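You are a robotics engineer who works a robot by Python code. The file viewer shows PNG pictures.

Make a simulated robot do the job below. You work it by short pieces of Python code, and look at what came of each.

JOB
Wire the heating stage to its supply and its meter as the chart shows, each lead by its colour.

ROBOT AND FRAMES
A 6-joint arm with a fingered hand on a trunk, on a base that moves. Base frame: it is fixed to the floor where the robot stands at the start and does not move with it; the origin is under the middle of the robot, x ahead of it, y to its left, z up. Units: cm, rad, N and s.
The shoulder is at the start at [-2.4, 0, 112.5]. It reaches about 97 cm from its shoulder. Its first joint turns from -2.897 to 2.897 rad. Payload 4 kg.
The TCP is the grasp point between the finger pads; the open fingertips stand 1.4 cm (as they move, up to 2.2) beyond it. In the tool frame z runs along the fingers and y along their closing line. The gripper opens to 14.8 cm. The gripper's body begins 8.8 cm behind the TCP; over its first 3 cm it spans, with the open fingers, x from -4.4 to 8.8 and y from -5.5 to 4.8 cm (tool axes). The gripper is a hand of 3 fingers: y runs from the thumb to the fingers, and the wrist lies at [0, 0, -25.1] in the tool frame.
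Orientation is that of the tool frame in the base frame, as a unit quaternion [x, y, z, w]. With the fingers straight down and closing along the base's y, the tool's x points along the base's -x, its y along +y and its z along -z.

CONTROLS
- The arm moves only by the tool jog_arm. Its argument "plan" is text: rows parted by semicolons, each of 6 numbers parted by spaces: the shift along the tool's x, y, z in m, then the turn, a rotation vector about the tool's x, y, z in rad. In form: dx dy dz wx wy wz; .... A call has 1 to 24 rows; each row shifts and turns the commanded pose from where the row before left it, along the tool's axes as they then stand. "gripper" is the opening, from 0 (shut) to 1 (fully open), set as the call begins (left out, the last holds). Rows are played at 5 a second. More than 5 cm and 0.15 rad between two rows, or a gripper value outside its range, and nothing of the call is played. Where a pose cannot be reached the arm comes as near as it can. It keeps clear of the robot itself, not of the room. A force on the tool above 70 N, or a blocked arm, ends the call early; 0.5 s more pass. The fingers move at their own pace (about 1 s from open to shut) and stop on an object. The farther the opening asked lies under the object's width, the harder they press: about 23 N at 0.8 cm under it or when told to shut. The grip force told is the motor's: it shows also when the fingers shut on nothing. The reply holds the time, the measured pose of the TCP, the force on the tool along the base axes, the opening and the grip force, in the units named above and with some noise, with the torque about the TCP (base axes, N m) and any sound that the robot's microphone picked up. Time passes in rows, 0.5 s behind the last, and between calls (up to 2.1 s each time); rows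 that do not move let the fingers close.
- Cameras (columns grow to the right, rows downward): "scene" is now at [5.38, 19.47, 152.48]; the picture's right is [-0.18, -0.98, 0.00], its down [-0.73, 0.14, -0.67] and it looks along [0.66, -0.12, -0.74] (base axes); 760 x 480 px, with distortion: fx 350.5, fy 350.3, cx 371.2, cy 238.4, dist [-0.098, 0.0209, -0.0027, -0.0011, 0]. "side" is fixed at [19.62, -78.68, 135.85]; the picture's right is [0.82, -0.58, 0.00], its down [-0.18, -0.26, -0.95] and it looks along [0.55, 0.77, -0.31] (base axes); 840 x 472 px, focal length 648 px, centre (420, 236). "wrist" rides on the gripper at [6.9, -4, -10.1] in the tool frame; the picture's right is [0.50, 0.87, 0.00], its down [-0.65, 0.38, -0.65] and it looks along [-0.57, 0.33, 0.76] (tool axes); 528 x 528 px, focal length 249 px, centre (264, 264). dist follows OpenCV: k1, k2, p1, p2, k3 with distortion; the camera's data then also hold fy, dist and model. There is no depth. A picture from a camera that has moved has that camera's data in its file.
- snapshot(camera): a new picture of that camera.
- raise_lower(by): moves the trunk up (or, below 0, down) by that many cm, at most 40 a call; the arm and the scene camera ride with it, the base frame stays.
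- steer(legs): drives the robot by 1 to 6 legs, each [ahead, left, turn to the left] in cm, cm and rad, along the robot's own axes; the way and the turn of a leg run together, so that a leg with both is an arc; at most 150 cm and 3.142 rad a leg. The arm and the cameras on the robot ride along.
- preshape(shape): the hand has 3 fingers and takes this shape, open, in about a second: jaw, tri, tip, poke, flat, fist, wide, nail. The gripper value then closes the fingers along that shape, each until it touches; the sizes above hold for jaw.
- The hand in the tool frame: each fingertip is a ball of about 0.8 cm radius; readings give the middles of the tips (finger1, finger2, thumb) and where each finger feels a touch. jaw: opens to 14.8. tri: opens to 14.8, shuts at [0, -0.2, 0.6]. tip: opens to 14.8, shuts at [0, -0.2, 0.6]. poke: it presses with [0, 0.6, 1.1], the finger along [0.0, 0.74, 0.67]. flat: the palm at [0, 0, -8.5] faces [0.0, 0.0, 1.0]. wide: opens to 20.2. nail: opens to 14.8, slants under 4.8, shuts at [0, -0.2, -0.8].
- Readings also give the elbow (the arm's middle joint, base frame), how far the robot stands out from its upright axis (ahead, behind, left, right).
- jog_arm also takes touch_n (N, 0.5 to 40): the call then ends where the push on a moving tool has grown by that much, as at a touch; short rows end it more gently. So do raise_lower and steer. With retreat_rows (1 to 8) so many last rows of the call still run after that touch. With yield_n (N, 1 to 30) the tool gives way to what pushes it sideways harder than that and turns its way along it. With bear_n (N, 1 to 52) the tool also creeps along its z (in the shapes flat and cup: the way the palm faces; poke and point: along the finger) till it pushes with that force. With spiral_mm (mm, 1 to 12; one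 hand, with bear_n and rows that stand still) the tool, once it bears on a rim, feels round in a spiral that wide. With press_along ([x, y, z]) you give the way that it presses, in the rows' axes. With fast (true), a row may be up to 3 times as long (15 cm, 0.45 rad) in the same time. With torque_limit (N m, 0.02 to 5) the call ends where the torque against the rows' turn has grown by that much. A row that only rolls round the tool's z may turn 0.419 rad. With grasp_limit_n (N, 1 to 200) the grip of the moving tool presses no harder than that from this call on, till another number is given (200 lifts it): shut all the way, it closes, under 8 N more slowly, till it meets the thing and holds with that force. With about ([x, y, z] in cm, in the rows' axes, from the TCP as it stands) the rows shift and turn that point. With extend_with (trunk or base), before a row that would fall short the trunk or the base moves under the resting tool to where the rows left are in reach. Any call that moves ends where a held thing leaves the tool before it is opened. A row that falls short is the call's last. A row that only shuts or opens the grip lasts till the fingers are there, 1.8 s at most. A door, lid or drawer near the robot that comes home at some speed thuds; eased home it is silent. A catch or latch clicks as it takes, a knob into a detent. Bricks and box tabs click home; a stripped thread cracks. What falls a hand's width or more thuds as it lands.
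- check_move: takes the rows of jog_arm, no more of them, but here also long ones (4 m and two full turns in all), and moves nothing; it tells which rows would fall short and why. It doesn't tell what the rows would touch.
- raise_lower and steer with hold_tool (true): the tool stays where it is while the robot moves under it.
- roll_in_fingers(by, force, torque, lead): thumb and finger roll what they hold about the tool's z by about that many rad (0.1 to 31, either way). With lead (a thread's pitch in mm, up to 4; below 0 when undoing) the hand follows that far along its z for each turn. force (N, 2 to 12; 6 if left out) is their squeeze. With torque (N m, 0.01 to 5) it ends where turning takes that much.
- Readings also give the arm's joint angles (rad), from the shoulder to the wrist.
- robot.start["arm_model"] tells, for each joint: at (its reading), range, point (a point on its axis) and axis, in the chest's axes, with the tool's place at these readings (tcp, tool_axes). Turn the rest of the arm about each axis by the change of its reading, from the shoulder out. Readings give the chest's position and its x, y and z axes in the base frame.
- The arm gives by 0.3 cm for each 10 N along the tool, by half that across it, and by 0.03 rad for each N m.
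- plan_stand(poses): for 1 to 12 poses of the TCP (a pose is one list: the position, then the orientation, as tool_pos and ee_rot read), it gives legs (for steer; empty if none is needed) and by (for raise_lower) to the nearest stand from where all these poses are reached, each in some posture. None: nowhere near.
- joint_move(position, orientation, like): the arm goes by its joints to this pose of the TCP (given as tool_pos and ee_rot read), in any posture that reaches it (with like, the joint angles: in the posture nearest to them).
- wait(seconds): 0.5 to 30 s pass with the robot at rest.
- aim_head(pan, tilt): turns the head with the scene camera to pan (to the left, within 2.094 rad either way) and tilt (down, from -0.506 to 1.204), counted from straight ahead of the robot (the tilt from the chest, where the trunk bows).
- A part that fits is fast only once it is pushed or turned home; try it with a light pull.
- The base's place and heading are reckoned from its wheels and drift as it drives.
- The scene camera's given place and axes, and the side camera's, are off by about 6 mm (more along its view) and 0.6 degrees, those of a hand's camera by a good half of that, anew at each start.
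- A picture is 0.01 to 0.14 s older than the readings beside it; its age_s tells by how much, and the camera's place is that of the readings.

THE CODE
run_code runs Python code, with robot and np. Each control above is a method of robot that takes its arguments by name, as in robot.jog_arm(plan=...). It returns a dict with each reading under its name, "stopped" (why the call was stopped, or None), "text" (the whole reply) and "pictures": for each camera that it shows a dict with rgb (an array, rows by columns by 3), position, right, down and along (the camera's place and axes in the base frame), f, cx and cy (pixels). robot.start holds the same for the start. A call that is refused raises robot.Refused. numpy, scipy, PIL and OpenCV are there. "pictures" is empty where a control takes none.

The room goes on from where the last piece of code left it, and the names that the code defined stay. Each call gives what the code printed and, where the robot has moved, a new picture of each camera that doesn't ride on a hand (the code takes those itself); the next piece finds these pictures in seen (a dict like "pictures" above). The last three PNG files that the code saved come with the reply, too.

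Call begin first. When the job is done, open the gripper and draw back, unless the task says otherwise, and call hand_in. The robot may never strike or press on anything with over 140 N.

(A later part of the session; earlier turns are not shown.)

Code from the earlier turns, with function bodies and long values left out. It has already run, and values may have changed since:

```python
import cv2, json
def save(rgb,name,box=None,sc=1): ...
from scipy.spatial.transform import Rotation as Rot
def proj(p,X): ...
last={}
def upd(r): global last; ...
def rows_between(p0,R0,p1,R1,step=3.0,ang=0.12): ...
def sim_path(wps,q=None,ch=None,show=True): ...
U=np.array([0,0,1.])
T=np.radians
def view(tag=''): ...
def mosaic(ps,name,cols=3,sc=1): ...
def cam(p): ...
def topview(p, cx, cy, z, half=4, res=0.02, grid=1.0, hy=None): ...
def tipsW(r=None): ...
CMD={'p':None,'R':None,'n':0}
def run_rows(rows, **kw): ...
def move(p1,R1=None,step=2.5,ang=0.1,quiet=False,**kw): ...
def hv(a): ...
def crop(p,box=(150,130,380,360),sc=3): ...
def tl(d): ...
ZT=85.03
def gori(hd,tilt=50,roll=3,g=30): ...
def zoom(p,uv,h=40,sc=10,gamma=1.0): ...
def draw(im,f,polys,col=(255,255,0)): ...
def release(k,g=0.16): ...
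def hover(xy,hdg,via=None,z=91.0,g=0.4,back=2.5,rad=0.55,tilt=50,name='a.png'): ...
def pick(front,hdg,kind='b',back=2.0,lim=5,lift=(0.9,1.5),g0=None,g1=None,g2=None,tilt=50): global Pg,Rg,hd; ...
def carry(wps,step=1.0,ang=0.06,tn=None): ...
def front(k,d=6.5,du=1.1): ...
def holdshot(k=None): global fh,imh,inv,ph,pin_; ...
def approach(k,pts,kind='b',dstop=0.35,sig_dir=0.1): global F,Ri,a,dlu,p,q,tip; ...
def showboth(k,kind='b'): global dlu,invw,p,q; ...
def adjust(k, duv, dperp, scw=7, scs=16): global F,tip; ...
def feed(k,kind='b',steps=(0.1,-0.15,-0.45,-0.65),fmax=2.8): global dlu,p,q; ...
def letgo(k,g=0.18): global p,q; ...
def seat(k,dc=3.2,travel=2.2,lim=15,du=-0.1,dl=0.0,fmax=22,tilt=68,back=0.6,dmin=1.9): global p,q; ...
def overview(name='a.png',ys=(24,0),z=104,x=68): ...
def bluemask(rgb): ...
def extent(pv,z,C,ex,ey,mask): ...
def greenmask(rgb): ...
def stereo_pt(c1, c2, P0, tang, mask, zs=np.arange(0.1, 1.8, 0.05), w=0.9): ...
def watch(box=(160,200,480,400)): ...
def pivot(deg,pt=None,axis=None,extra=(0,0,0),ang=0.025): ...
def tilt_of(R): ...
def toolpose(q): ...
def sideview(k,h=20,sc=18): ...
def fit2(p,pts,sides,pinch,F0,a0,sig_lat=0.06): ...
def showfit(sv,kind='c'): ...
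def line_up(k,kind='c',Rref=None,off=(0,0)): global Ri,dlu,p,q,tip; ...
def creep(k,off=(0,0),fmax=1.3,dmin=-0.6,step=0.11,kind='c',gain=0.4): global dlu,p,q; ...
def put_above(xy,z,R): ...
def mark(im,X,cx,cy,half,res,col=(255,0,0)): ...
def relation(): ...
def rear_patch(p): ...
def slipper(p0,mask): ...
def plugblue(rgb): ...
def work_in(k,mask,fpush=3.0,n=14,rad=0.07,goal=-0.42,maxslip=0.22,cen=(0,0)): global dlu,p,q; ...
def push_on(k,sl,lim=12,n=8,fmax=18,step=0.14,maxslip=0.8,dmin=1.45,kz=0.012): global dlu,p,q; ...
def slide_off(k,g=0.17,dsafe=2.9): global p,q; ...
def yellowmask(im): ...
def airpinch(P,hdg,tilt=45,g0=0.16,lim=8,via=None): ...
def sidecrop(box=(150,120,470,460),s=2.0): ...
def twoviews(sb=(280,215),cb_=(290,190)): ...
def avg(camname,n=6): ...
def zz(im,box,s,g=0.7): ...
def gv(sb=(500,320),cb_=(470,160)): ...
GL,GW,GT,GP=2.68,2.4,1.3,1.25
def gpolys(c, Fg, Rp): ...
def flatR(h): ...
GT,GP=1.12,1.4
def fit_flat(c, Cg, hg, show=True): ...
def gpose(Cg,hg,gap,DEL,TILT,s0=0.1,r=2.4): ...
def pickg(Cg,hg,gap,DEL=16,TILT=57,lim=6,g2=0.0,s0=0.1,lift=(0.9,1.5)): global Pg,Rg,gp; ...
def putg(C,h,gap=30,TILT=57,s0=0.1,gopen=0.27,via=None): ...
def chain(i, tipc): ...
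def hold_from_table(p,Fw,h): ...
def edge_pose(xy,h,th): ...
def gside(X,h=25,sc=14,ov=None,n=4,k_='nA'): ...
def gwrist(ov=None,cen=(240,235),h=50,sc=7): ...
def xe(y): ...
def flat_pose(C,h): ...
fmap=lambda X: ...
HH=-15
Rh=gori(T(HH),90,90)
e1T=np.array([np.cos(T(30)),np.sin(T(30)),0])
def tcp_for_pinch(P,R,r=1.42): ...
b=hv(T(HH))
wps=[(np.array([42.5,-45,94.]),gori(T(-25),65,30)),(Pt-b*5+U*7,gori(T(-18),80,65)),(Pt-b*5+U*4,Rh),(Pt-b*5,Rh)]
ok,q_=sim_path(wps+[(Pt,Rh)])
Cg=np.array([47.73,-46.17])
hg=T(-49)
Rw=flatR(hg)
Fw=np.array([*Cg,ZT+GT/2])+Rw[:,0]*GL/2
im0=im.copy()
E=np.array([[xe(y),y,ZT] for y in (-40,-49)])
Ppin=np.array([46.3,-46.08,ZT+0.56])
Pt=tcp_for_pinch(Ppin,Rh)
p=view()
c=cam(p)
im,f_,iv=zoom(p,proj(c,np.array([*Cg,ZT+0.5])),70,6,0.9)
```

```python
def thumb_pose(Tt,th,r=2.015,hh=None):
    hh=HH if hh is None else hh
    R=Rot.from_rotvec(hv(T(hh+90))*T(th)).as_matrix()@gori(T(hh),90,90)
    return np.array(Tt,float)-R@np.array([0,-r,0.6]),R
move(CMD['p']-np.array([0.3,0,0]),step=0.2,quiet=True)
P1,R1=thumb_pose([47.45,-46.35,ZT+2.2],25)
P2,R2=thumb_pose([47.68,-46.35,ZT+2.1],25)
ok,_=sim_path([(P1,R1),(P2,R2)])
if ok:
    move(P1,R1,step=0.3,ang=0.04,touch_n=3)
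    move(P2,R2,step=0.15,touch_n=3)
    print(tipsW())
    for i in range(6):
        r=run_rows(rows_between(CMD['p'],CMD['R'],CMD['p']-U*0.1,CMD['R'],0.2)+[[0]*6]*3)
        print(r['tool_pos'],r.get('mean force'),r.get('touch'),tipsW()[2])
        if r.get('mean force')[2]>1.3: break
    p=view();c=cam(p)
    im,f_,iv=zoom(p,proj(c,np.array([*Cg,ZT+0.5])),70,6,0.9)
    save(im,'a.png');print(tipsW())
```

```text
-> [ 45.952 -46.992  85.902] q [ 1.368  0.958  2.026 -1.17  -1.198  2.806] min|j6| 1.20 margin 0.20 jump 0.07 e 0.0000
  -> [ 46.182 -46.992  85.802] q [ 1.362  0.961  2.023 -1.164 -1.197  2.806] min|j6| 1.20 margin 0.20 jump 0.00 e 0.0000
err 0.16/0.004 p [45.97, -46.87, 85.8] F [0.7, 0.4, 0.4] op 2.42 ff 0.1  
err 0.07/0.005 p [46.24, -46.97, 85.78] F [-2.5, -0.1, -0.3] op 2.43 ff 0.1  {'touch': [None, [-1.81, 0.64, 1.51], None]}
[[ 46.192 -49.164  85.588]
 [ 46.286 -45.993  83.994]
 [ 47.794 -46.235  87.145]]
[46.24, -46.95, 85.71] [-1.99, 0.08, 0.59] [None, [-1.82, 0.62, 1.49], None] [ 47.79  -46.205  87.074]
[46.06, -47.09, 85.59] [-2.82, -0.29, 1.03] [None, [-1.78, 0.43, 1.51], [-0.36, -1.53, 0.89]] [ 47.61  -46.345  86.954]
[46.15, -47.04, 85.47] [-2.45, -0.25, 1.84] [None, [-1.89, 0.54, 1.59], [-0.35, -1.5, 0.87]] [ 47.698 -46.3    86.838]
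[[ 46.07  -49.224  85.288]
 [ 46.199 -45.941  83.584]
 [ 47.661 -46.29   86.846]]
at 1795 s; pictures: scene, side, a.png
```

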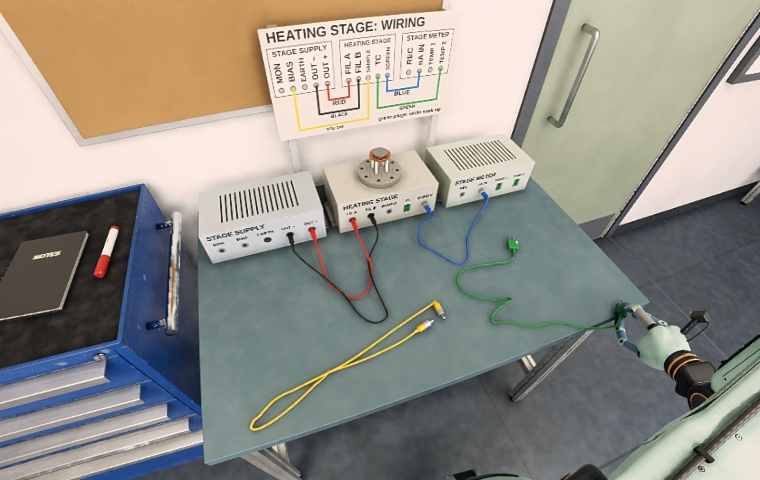

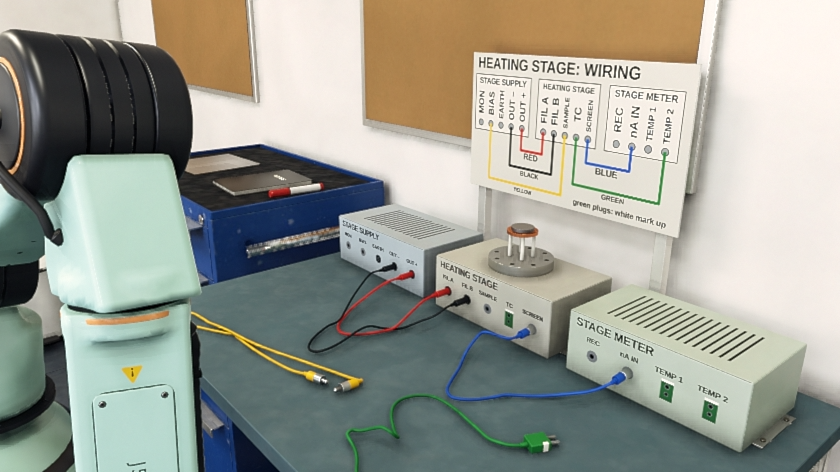

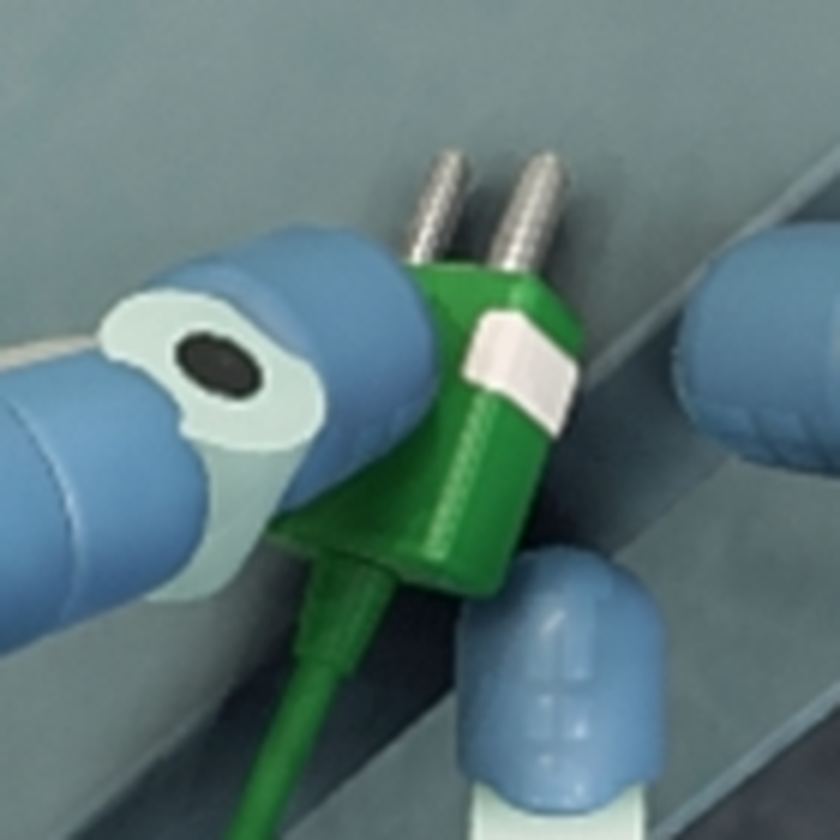

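```python
pa=p;ta=tipsW()
r=run_rows(rows_between(CMD['p'],CMD['R'],CMD['p']+np.array([-0.52,0,-0.03]),CMD['R'],0.1)+[[0]*6]*3)
print(r['tool_pos'],r.get('mean force'),r.get('touch'),tipsW()-ta)
p=view()
mosaic([zoom(x,(250,235),70,6,0.9)[0] for x in (pa,p)],'a.png',2)
save(np.hstack([topview(cam(x),47.5,-46.5,ZT+GT,3,0.01) for x in (pa,p)]),'b.png')
```

```text
[45.85, -47.01, 85.4] [0.8, -0.46, 3.14] [None, None, [-0.22, -1.68, 1.03]] [[-0.262  0.02  -0.081]
 [-0.257  0.021 -0.079]
 [-0.261  0.018 -0.078]]
at 1798 s; pictures: scene, side, a.png, b.png
```

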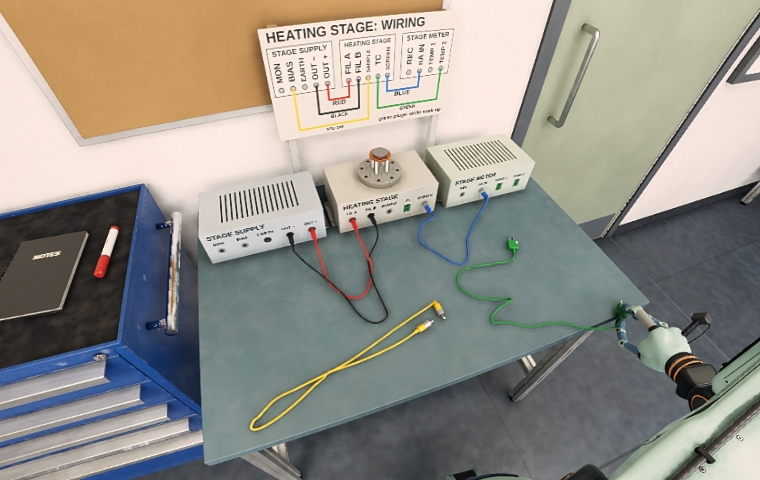

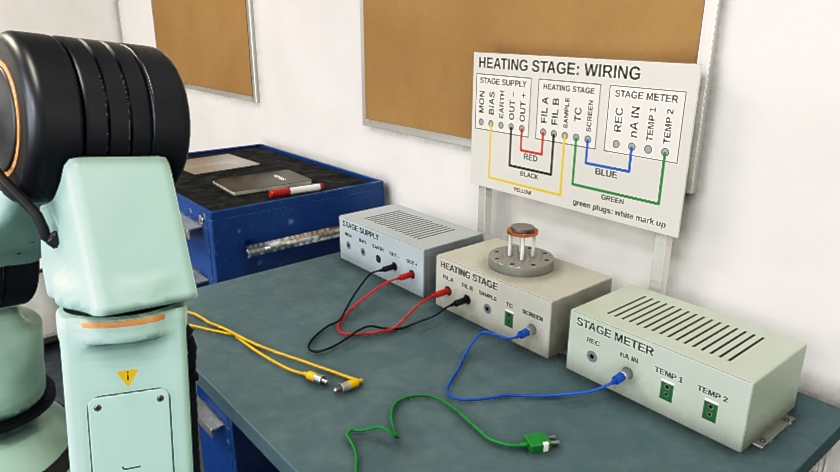

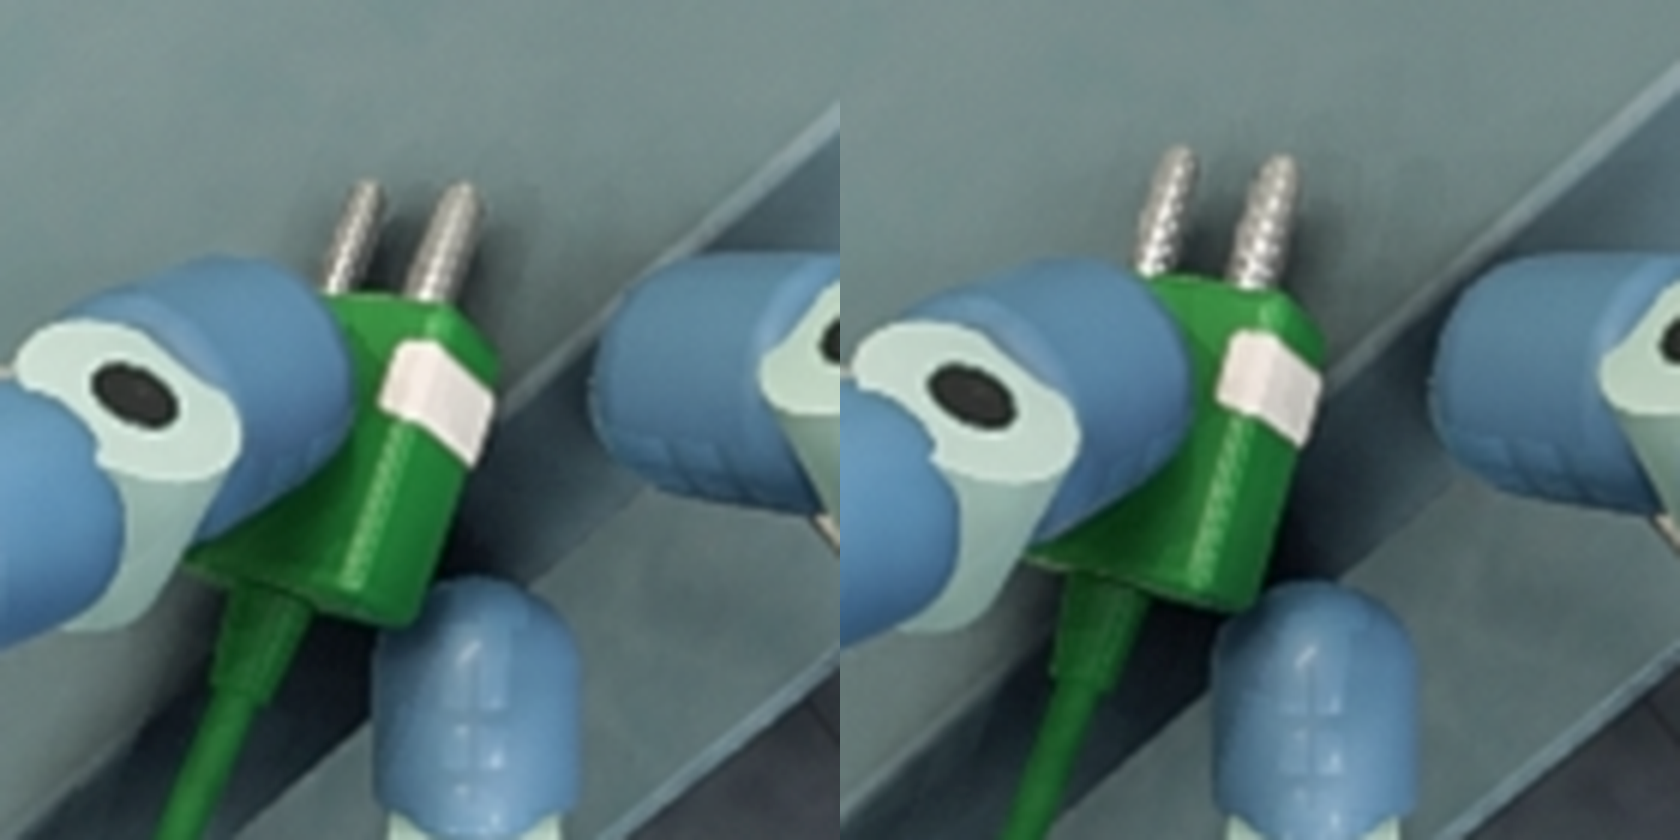

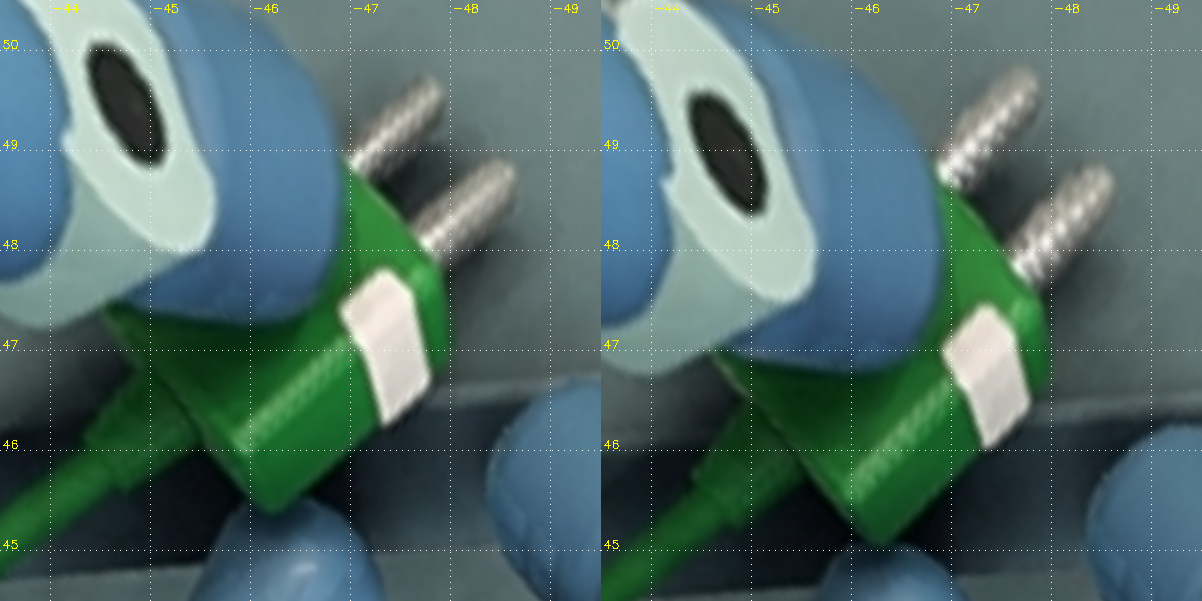

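```python
ims=[]
def stat(tag=''):
    r=upd(robot.wait(seconds=0.5));print(tag,'op %.2f ff %.1f'%(r['opening'],r['finger_force']),'F',r.get('mean force'),'touch',r.get('touch'),'\n   ',tipsW().round(2).tolist(),r['fingertips'])
for g in (0.145,0.12):
    R=CMD['R'];d=R@np.array([0,-0.21,0])
    run_rows(rows_between(CMD['p'],R,CMD['p']+d,R,0.3)+[[0]*6]*3,gripper=g,grasp_limit_n=6)
    stat(g);p=view();ims.append(zoom(p,(250,235),70,6,0.9)[0])
mosaic(ims,'a.png',2)
```

```text
0.145 op 2.04 ff 0.1 F [0.31, 0.01, 2.29] touch [None, None, [-0.3, -1.44, 0.87]] 
    [[45.96, -48.77, 85.28], [45.92, -46.14, 84.01], [47.25, -46.34, 86.88]] [[1.47, 0.87, 0.66], [-1.45, 0.87, 0.55], [0.0, -1.95, 0.54]]
0.12 op 1.94 ff 3.1 F [-0.7, -0.18, 0.83] touch [None, [-0.87, 0.29, 0.22], [-0.36, -1.24, 0.77]] 
    [[46.06, -48.25, 85.71], [46.03, -46.29, 84.4], [47.28, -46.44, 86.95]] [[1.11, 0.58, 0.41], [-1.23, 0.86, 0.49], [0.03, -1.68, 0.53]]
at 1802 s; pictures: scene, side, a.png
```

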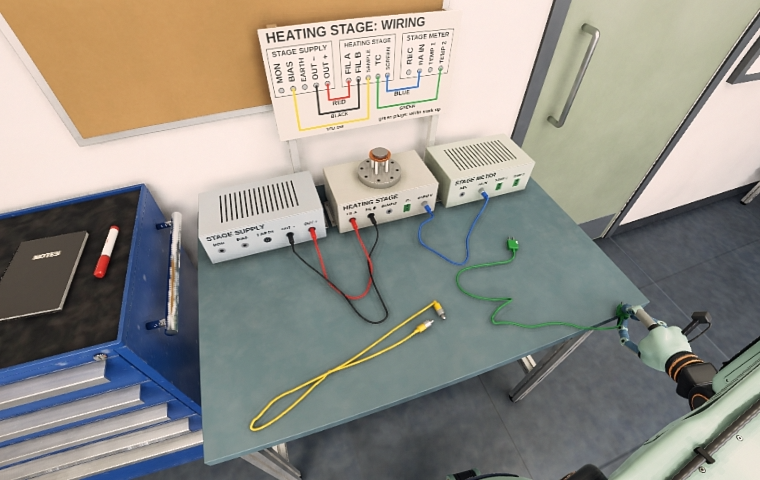

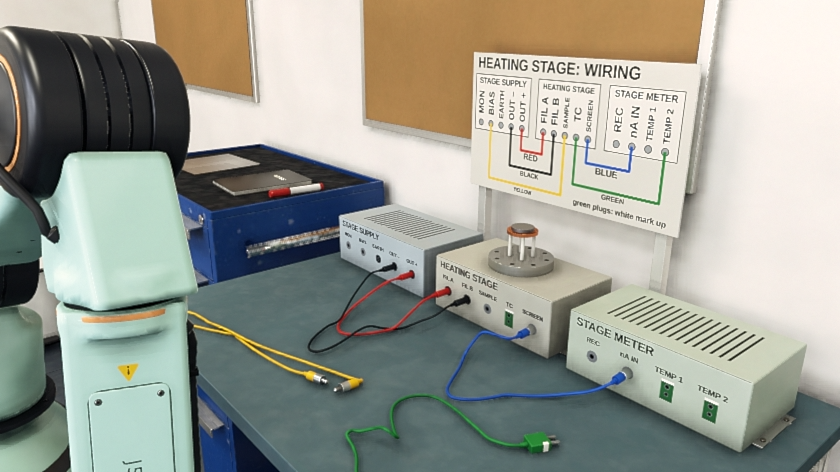

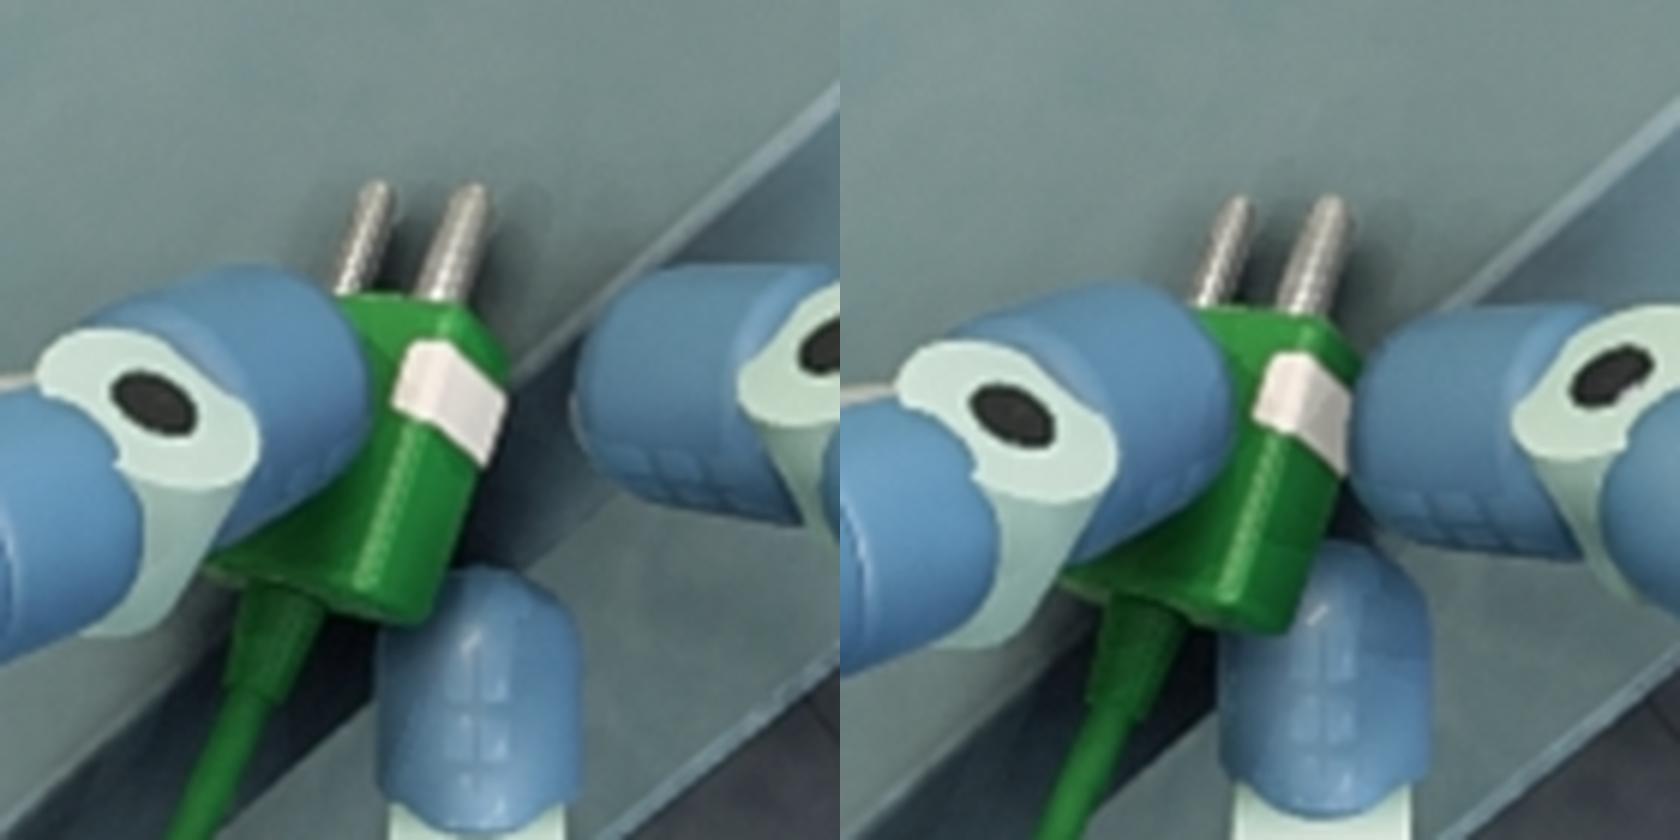

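```python
from scipy.optimize import least_squares
GPTS={'RM+':(-GL,GW/2,1),'RM-':(-GL,GW/2,-1),'FM+':(0,GW/2,1),'FM-':(0,GW/2,-1),'RL+':(-GL,-GW/2,1),'RL-':(-GL,-GW/2,-1),'FL+':(0,-GW/2,1),'FL-':(0,-GW/2,-1),'big':(GP,0.56,0),'small':(GP,-0.56,0),'sl':(-GL-0.9,0,0)}
def gpt(k,inset=0.03):
    a,m,s=GPTS[k]
    if s!=0: return np.array([a+(inset if a<0 else -inset),m-np.sign(m)*inset,s*(GT/2-inset)])
    return np.array([a,m,0.])
print(flatR(0.))
def plugcoords(Xt,Ft_,Rpt_): 
    d=Rpt_.T@(np.array(Xt)-Ft_);return 'from rear %.2f from mark %.2f n %.2f'%(d[0]+GL,GW/2-d[1],d[2])
im,f_,iv=zoom(p,(250,235),70,6,0.9)
c=cam(p)
# flatR third axis points down: top face is '-'
obs={'RM-':(350,592),'RM+':(444,632),'FM-':(468,318),'FM+':(522,365),'big':(497,198),'small':(403,198)}
def res(x):
    Rw=flatR(x[2]);Fw=np.array([x[0],x[1],ZT+GT/2+x[3]])
    return np.concatenate([proj(c,Fw+Rw@gpt(k))-iv(v) for k,v in obs.items()]+[[x[3]*10]])
s=least_squares(res,[48.3,-47.1,T(-49),0]);print(s.x,np.degrees(s.x[2]),s.fun.round(1))
Rw=flatR(s.x[2]);Fw=np.array([s.x[0],s.x[1],ZT+GT/2+s.x[3]])
tp,tR=p['tool'];Ft,Rpt=tR.T@(Fw-tp),tR.T@Rw
for t in last['fingertips']+[t for t in last['touch'] if t]: print(plugcoords(t,Ft,Rpt))
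draw(im,f_,gpolys(c,Fw,Rw))
for t in tipsW():
    u=f_(proj(c,t));cv2.circle(im,tuple(int(v) for v in np.ravel(u)),4,(255,0,0),-1)
save(im,'a.png')
```

```text
[[ 1.  0.  0.]
 [ 0. -1.  0.]
 [ 0.  0. -1.]]
[ 48.206 -47.178  -0.881   0.03 ] -50.46309420296546 [ 2.6  0.1 -2.7 -0.4  0.3 -0.2  0.2  0.8 -0.3  0.5 -0.3 -0.7  0.3]
from rear 2.14 from mark -1.14 n -0.09
from rear 0.61 from mark 0.09 n 1.22
from rear 1.52 from mark 0.95 n -1.33
from rear 0.65 from mark 0.04 n 0.59
from rear 1.52 from mark 0.95 n -0.64
at 1802 s; pictures: a.png
```

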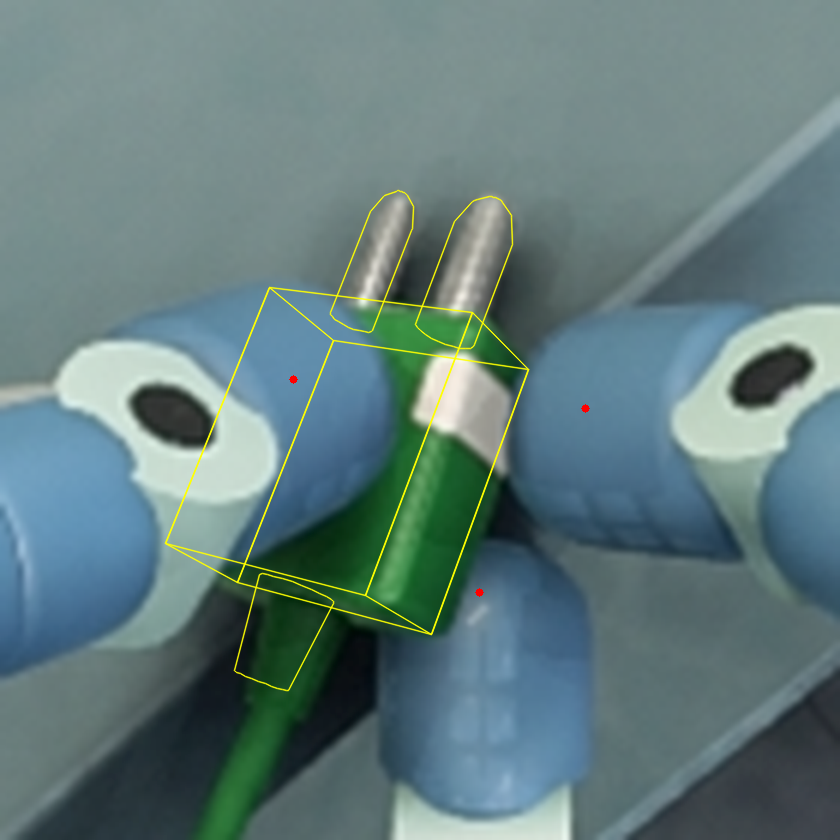

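```python
ims=[]
run_rows([[0]*6]*5,gripper=0.145,grasp_limit_n=6);stat('open')
p=view();ims.append(zoom(p,(250,235),70,6,0.9)[0])
move(CMD['p']+np.array([0.15,0.27,0.0]),step=0.1,touch_n=3);stat('shift')
p=view();ims.append(zoom(p,(250,235),70,6,0.9)[0])
run_rows([[0]*6]*5,gripper=0.12,grasp_limit_n=6);stat('close')
p=view();ims.append(zoom(p,(250,235),70,6,0.9)[0])
mosaic(ims,'a.png',3,0.75)
```

```text
open op 2.16 ff 0.1 F [-0.17, -0.22, 0.31] touch [None, None, [-0.32, -1.36, 0.77]] 
    [[46.0, -48.33, 85.66], [45.96, -46.33, 84.22], [47.3, -46.28, 87.02]] [[1.16, 0.67, 0.4], [-1.27, 1.04, 0.51], [-0.08, -1.82, 0.48]]
err 0.12/0.002 p [46.08, -46.72, 85.78] F [-0.1, 0.7, 0.5] op 2.16 ff 0.0  {'touch': [None, None, [-0.4, -1.21, 0.83]]}
shift op 2.16 ff 0.1 F [0.14, -0.43, -0.01] touch [None, None, [-0.27, -1.2, 0.8]] 
    [[46.08, -48.11, 85.61], [46.04, -46.11, 84.17], [47.38, -46.06, 86.97]] [[1.16, 0.67, 0.4], [-1.27, 1.04, 0.51], [-0.08, -1.82, 0.48]]
close op 1.91 ff 3.3 F [-0.02, -0.14, 0.78] touch [None, [-0.87, 0.36, 0.24], [-0.27, -1.26, 0.8]] 
    [[46.09, -47.91, 85.57], [46.12, -46.1, 84.45], [47.41, -46.13, 86.88]] [[0.98, 0.62, 0.38], [-1.15, 0.79, 0.46], [-0.04, -1.73, 0.56]]
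at 1809 s; pictures: scene, side, a.png
```

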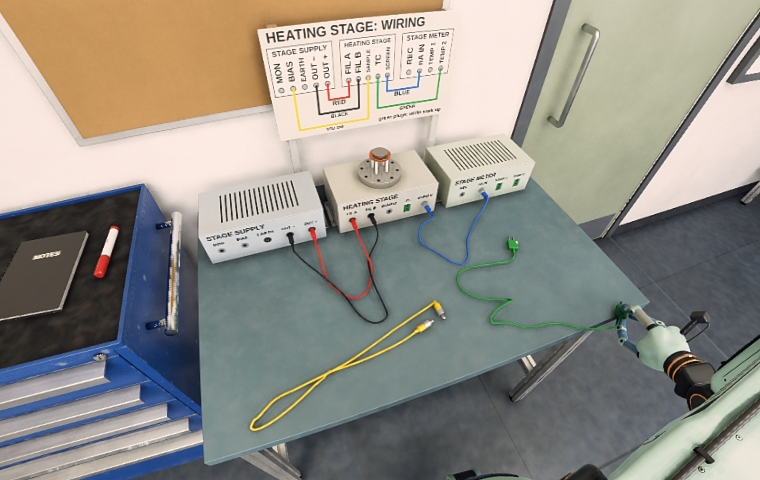

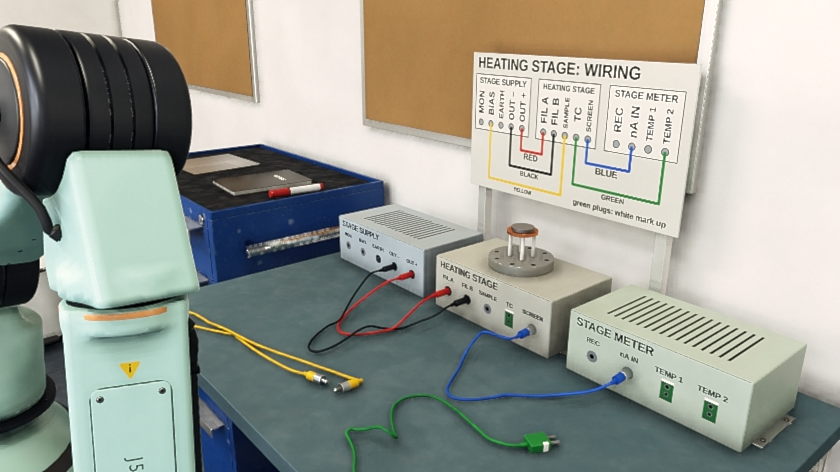

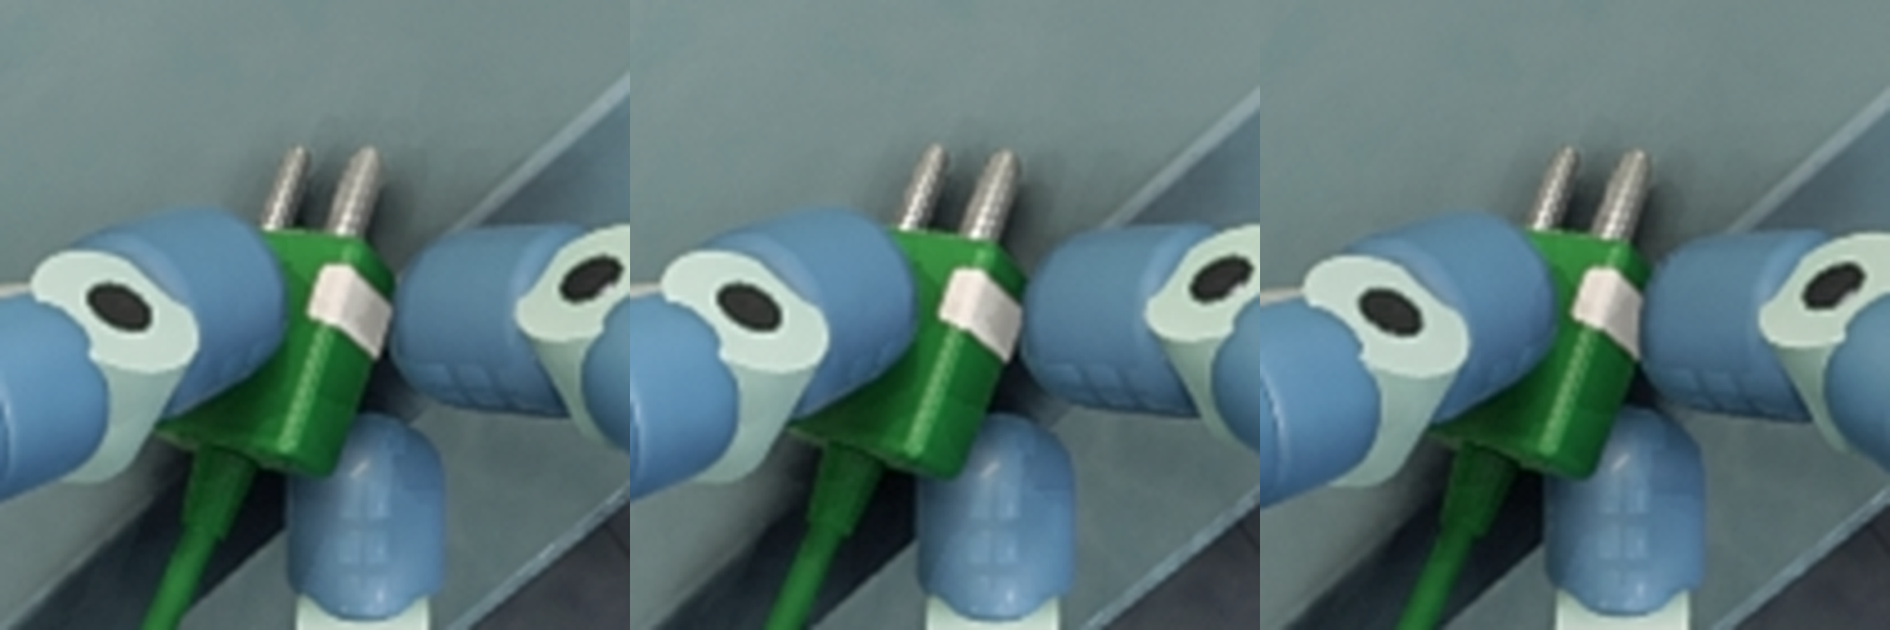

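```python
ims=[]
run_rows([[0]*6]*5,gripper=0.09,grasp_limit_n=6);stat('close')
p=view();ims.append(zoom(p,(250,235),70,6,0.9)[0])
for h in (0.4,0.5):
    move(CMD['p']+U*h,step=0.15,quiet=True);stat('lift')
    p=view();ims.append(zoom(p,(250,235),70,6,0.9)[0])
mosaic(ims,'a.png',3,0.75)
```

```text
close op 1.68 ff 5.8 F [-0.01, 0.03, 1.11] touch [[0.66, -0.15, 0.97], [-0.79, 0.3, 0.17], [-0.31, -1.04, 0.71]] 
    [[46.11, -47.53, 85.64], [46.1, -46.13, 84.41], [47.3, -46.26, 86.84]] [[0.65, 0.42, 0.29], [-1.16, 0.85, 0.48], [0.03, -1.59, 0.53]]
lift op 1.76 ff 6.0 F [-0.02, -0.17, -0.02] touch [[0.45, -0.14, 0.94], [-0.73, 0.22, 0.23], [-0.26, -1.07, 0.68]] 
    [[46.11, -47.29, 85.94], [46.14, -46.0, 84.96], [47.39, -46.09, 87.14]] [[0.58, 0.44, 0.2], [-1.02, 0.7, 0.34], [0.03, -1.59, 0.53]]
lift op 1.71 ff 5.9 F [-0.17, -0.17, -0.2] touch [[0.37, -0.2, 0.9], [-0.79, 0.13, 0.27], [-0.33, -1.12, 0.75]] 
    [[46.17, -47.34, 86.61], [46.21, -45.91, 85.42], [47.39, -46.12, 87.66]] [[0.66, 0.29, 0.19], [-1.15, 0.65, 0.39], [0.03, -1.59, 0.53]]
at 1815 s; pictures: scene, side, a.png
```

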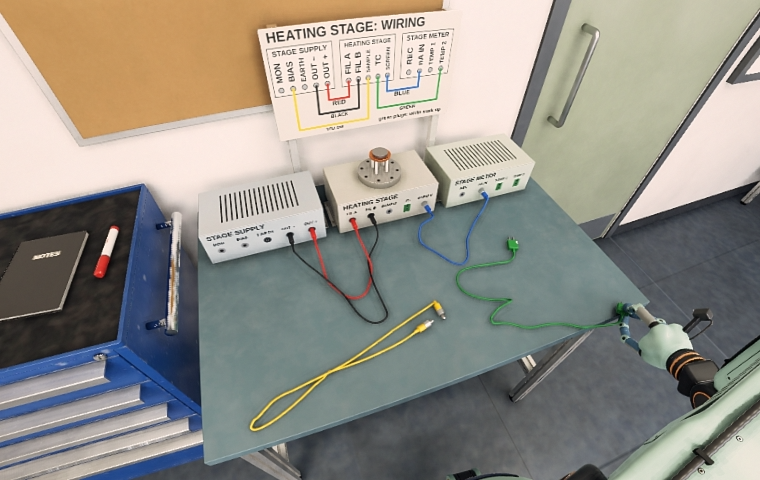

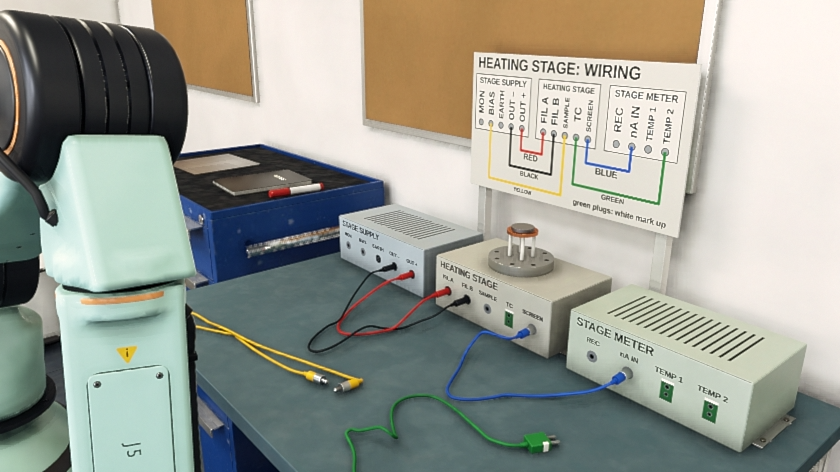

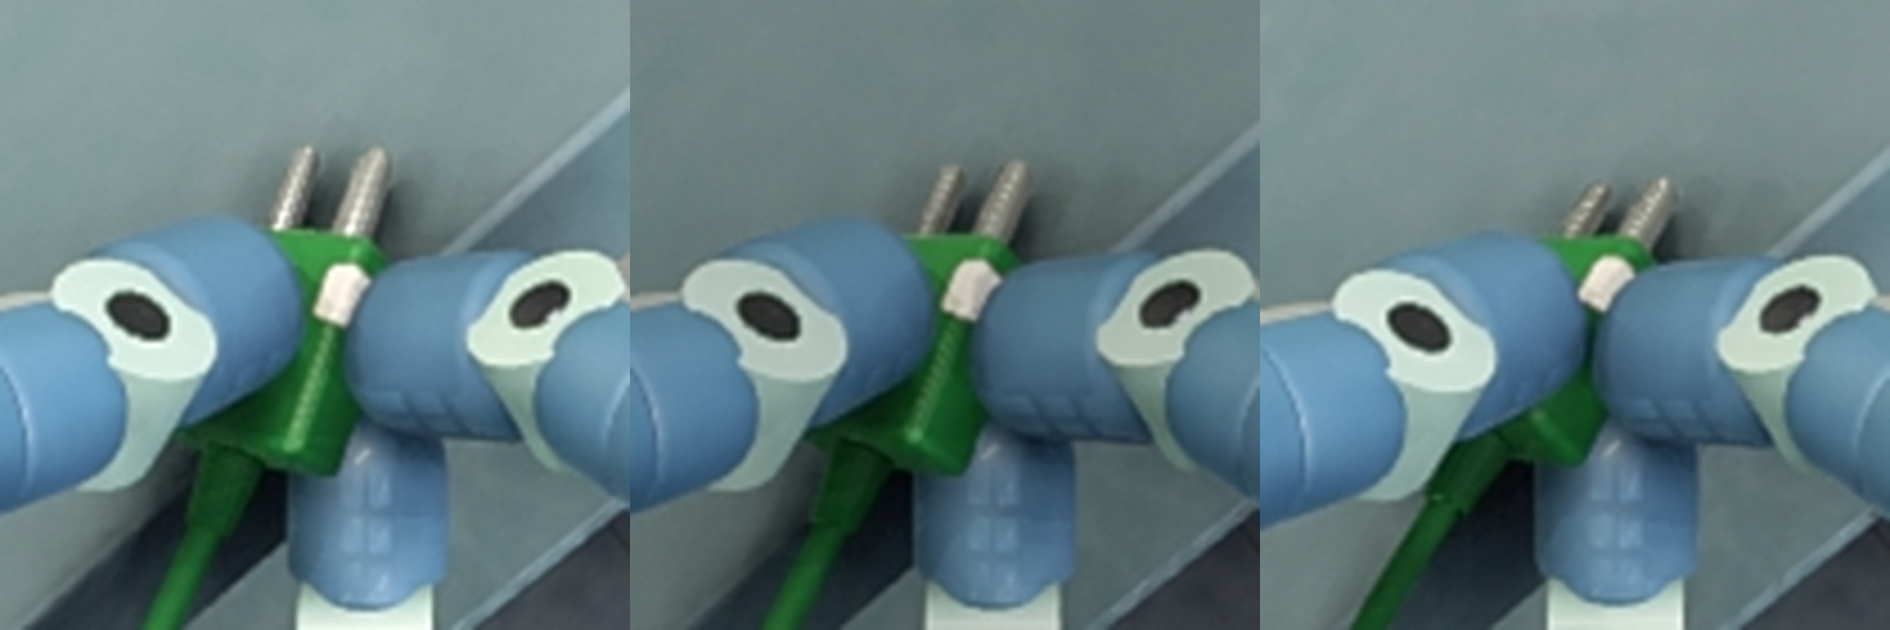

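```python
ims=[]
for h in (0.5,0.8):
    move(CMD['p']+U*h,step=0.2,quiet=True);stat('lift')
    p=view();ims.append(zoom(p,(250,235),70,6,0.9)[0])
mosaic(ims,'a.png',2)
```

```text
lift op 1.24 ff 1.0 F [0.38, 0.26, 0.06] touch [None, [-0.84, -0.01, 0.55], [-0.27, -0.95, 0.57]] 
    [[46.24, -47.75, 87.01], [46.36, -45.95, 85.88], [47.42, -46.11, 88.04]] [[1.02, 0.53, 0.46], [-1.1, 0.66, 0.63], [0.0, -1.49, 0.67]]
lift op 1.22 ff 0.4 F [0.13, 0.07, -0.05] touch [None, [-0.72, 0.08, 0.57], [-0.35, -1.03, 0.59]] 
    [[46.21, -47.97, 87.66], [46.26, -46.07, 86.41], [47.39, -46.33, 88.69]] [[1.02, 0.53, 0.46], [-1.24, 0.75, 0.6], [0.0, -1.49, 0.67]]
at 1819 s; pictures: scene, side, a.png
```

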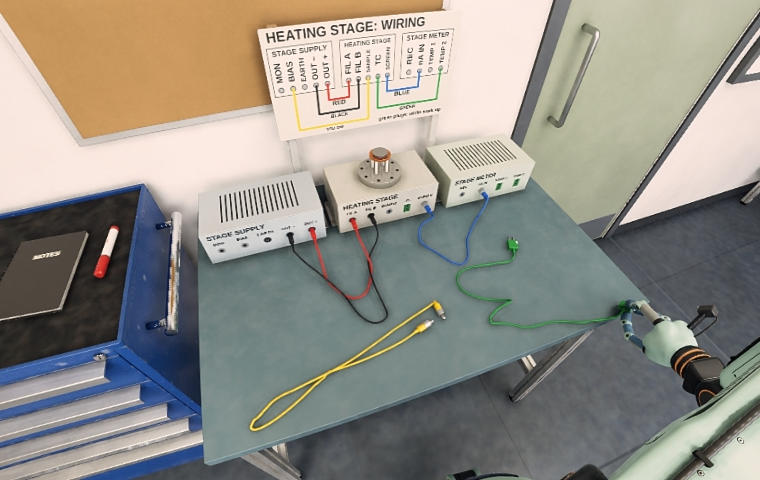

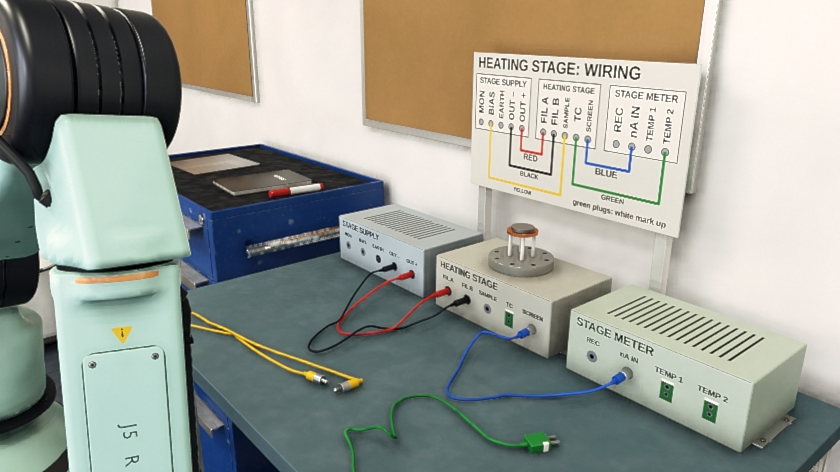

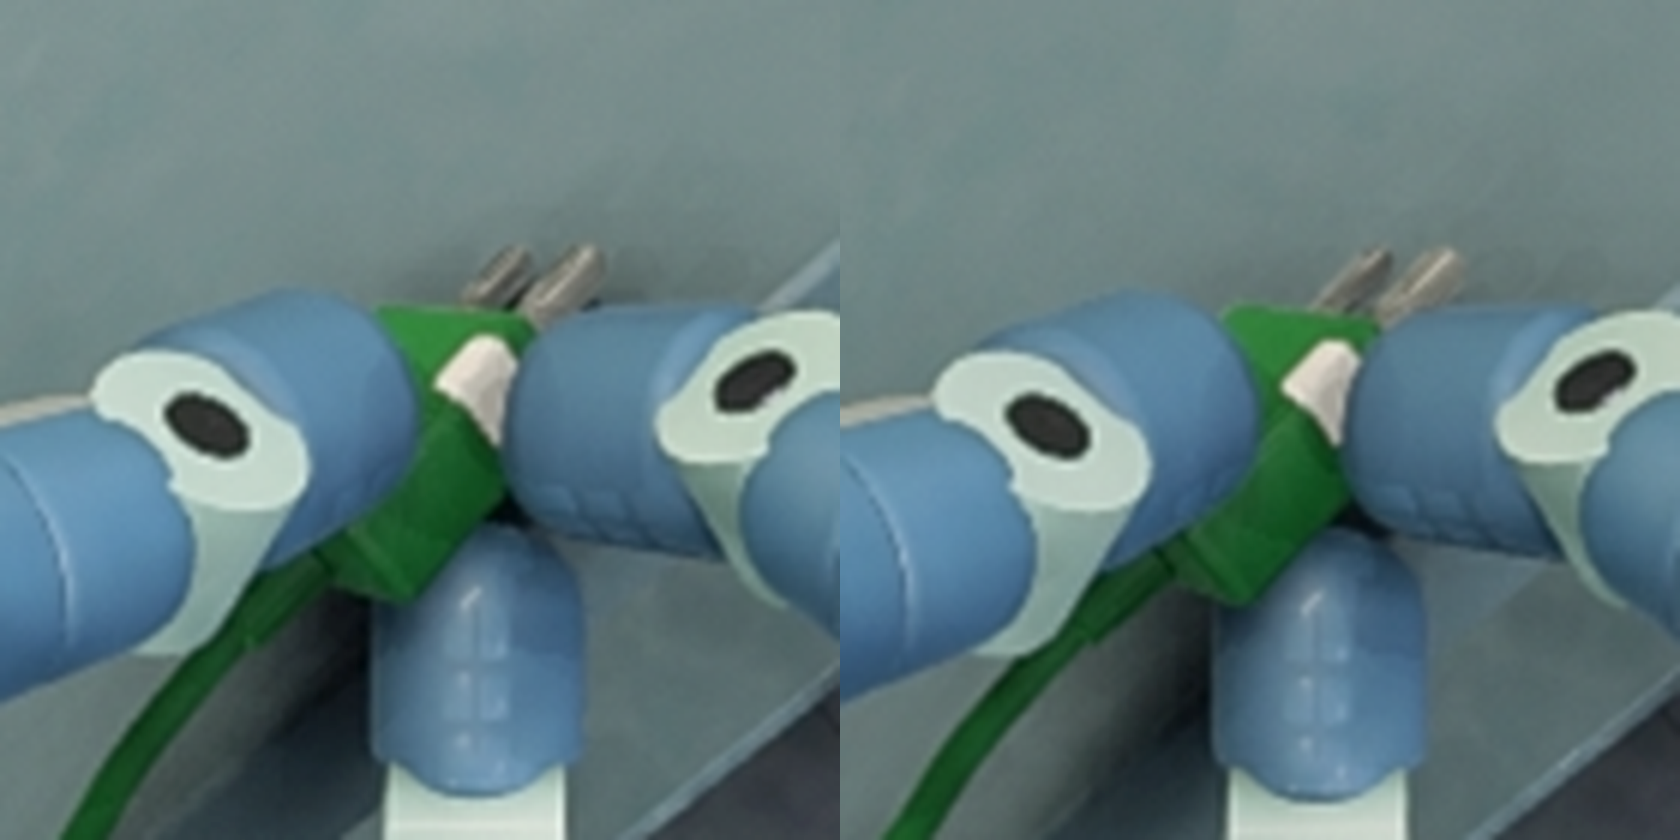

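```python
ims=[]
run_rows([[0]*6]*5,gripper=0.05,grasp_limit_n=6);stat('close')
p=view();ims.append(zoom(p,(250,235),70,6,0.9)[0])
stat('again')
p=view();ims.append(zoom(p,(250,235),70,6,0.9)[0])
mosaic(ims,'a.png',2)
```

```text
close op 1.11 ff 4.4 F [-0.07, 0.23, -0.34] touch [[0.25, 0.62, 1.2], [-0.66, 0.11, 0.61], [-0.23, -0.89, 0.53]] 
    [[46.16, -47.43, 87.71], [46.27, -46.28, 86.6], [47.12, -46.38, 88.64]] [[0.56, 0.31, 0.27], [-0.97, 0.68, 0.57], [0.03, -1.3, 0.47]]
again op 1.03 ff 5.9 F [-0.41, -0.02, -0.07] touch [[0.09, 0.43, 1.11], [-0.71, 0.16, 0.64], [-0.3, -1.01, 0.54]] 
    [[46.19, -47.41, 87.72], [46.19, -46.19, 86.74], [47.27, -46.46, 88.62]] [[0.55, 0.27, 0.29], [-0.99, 0.57, 0.42], [0.09, -1.32, 0.63]]
at 1823 s; pictures: scene, side, a.png
```

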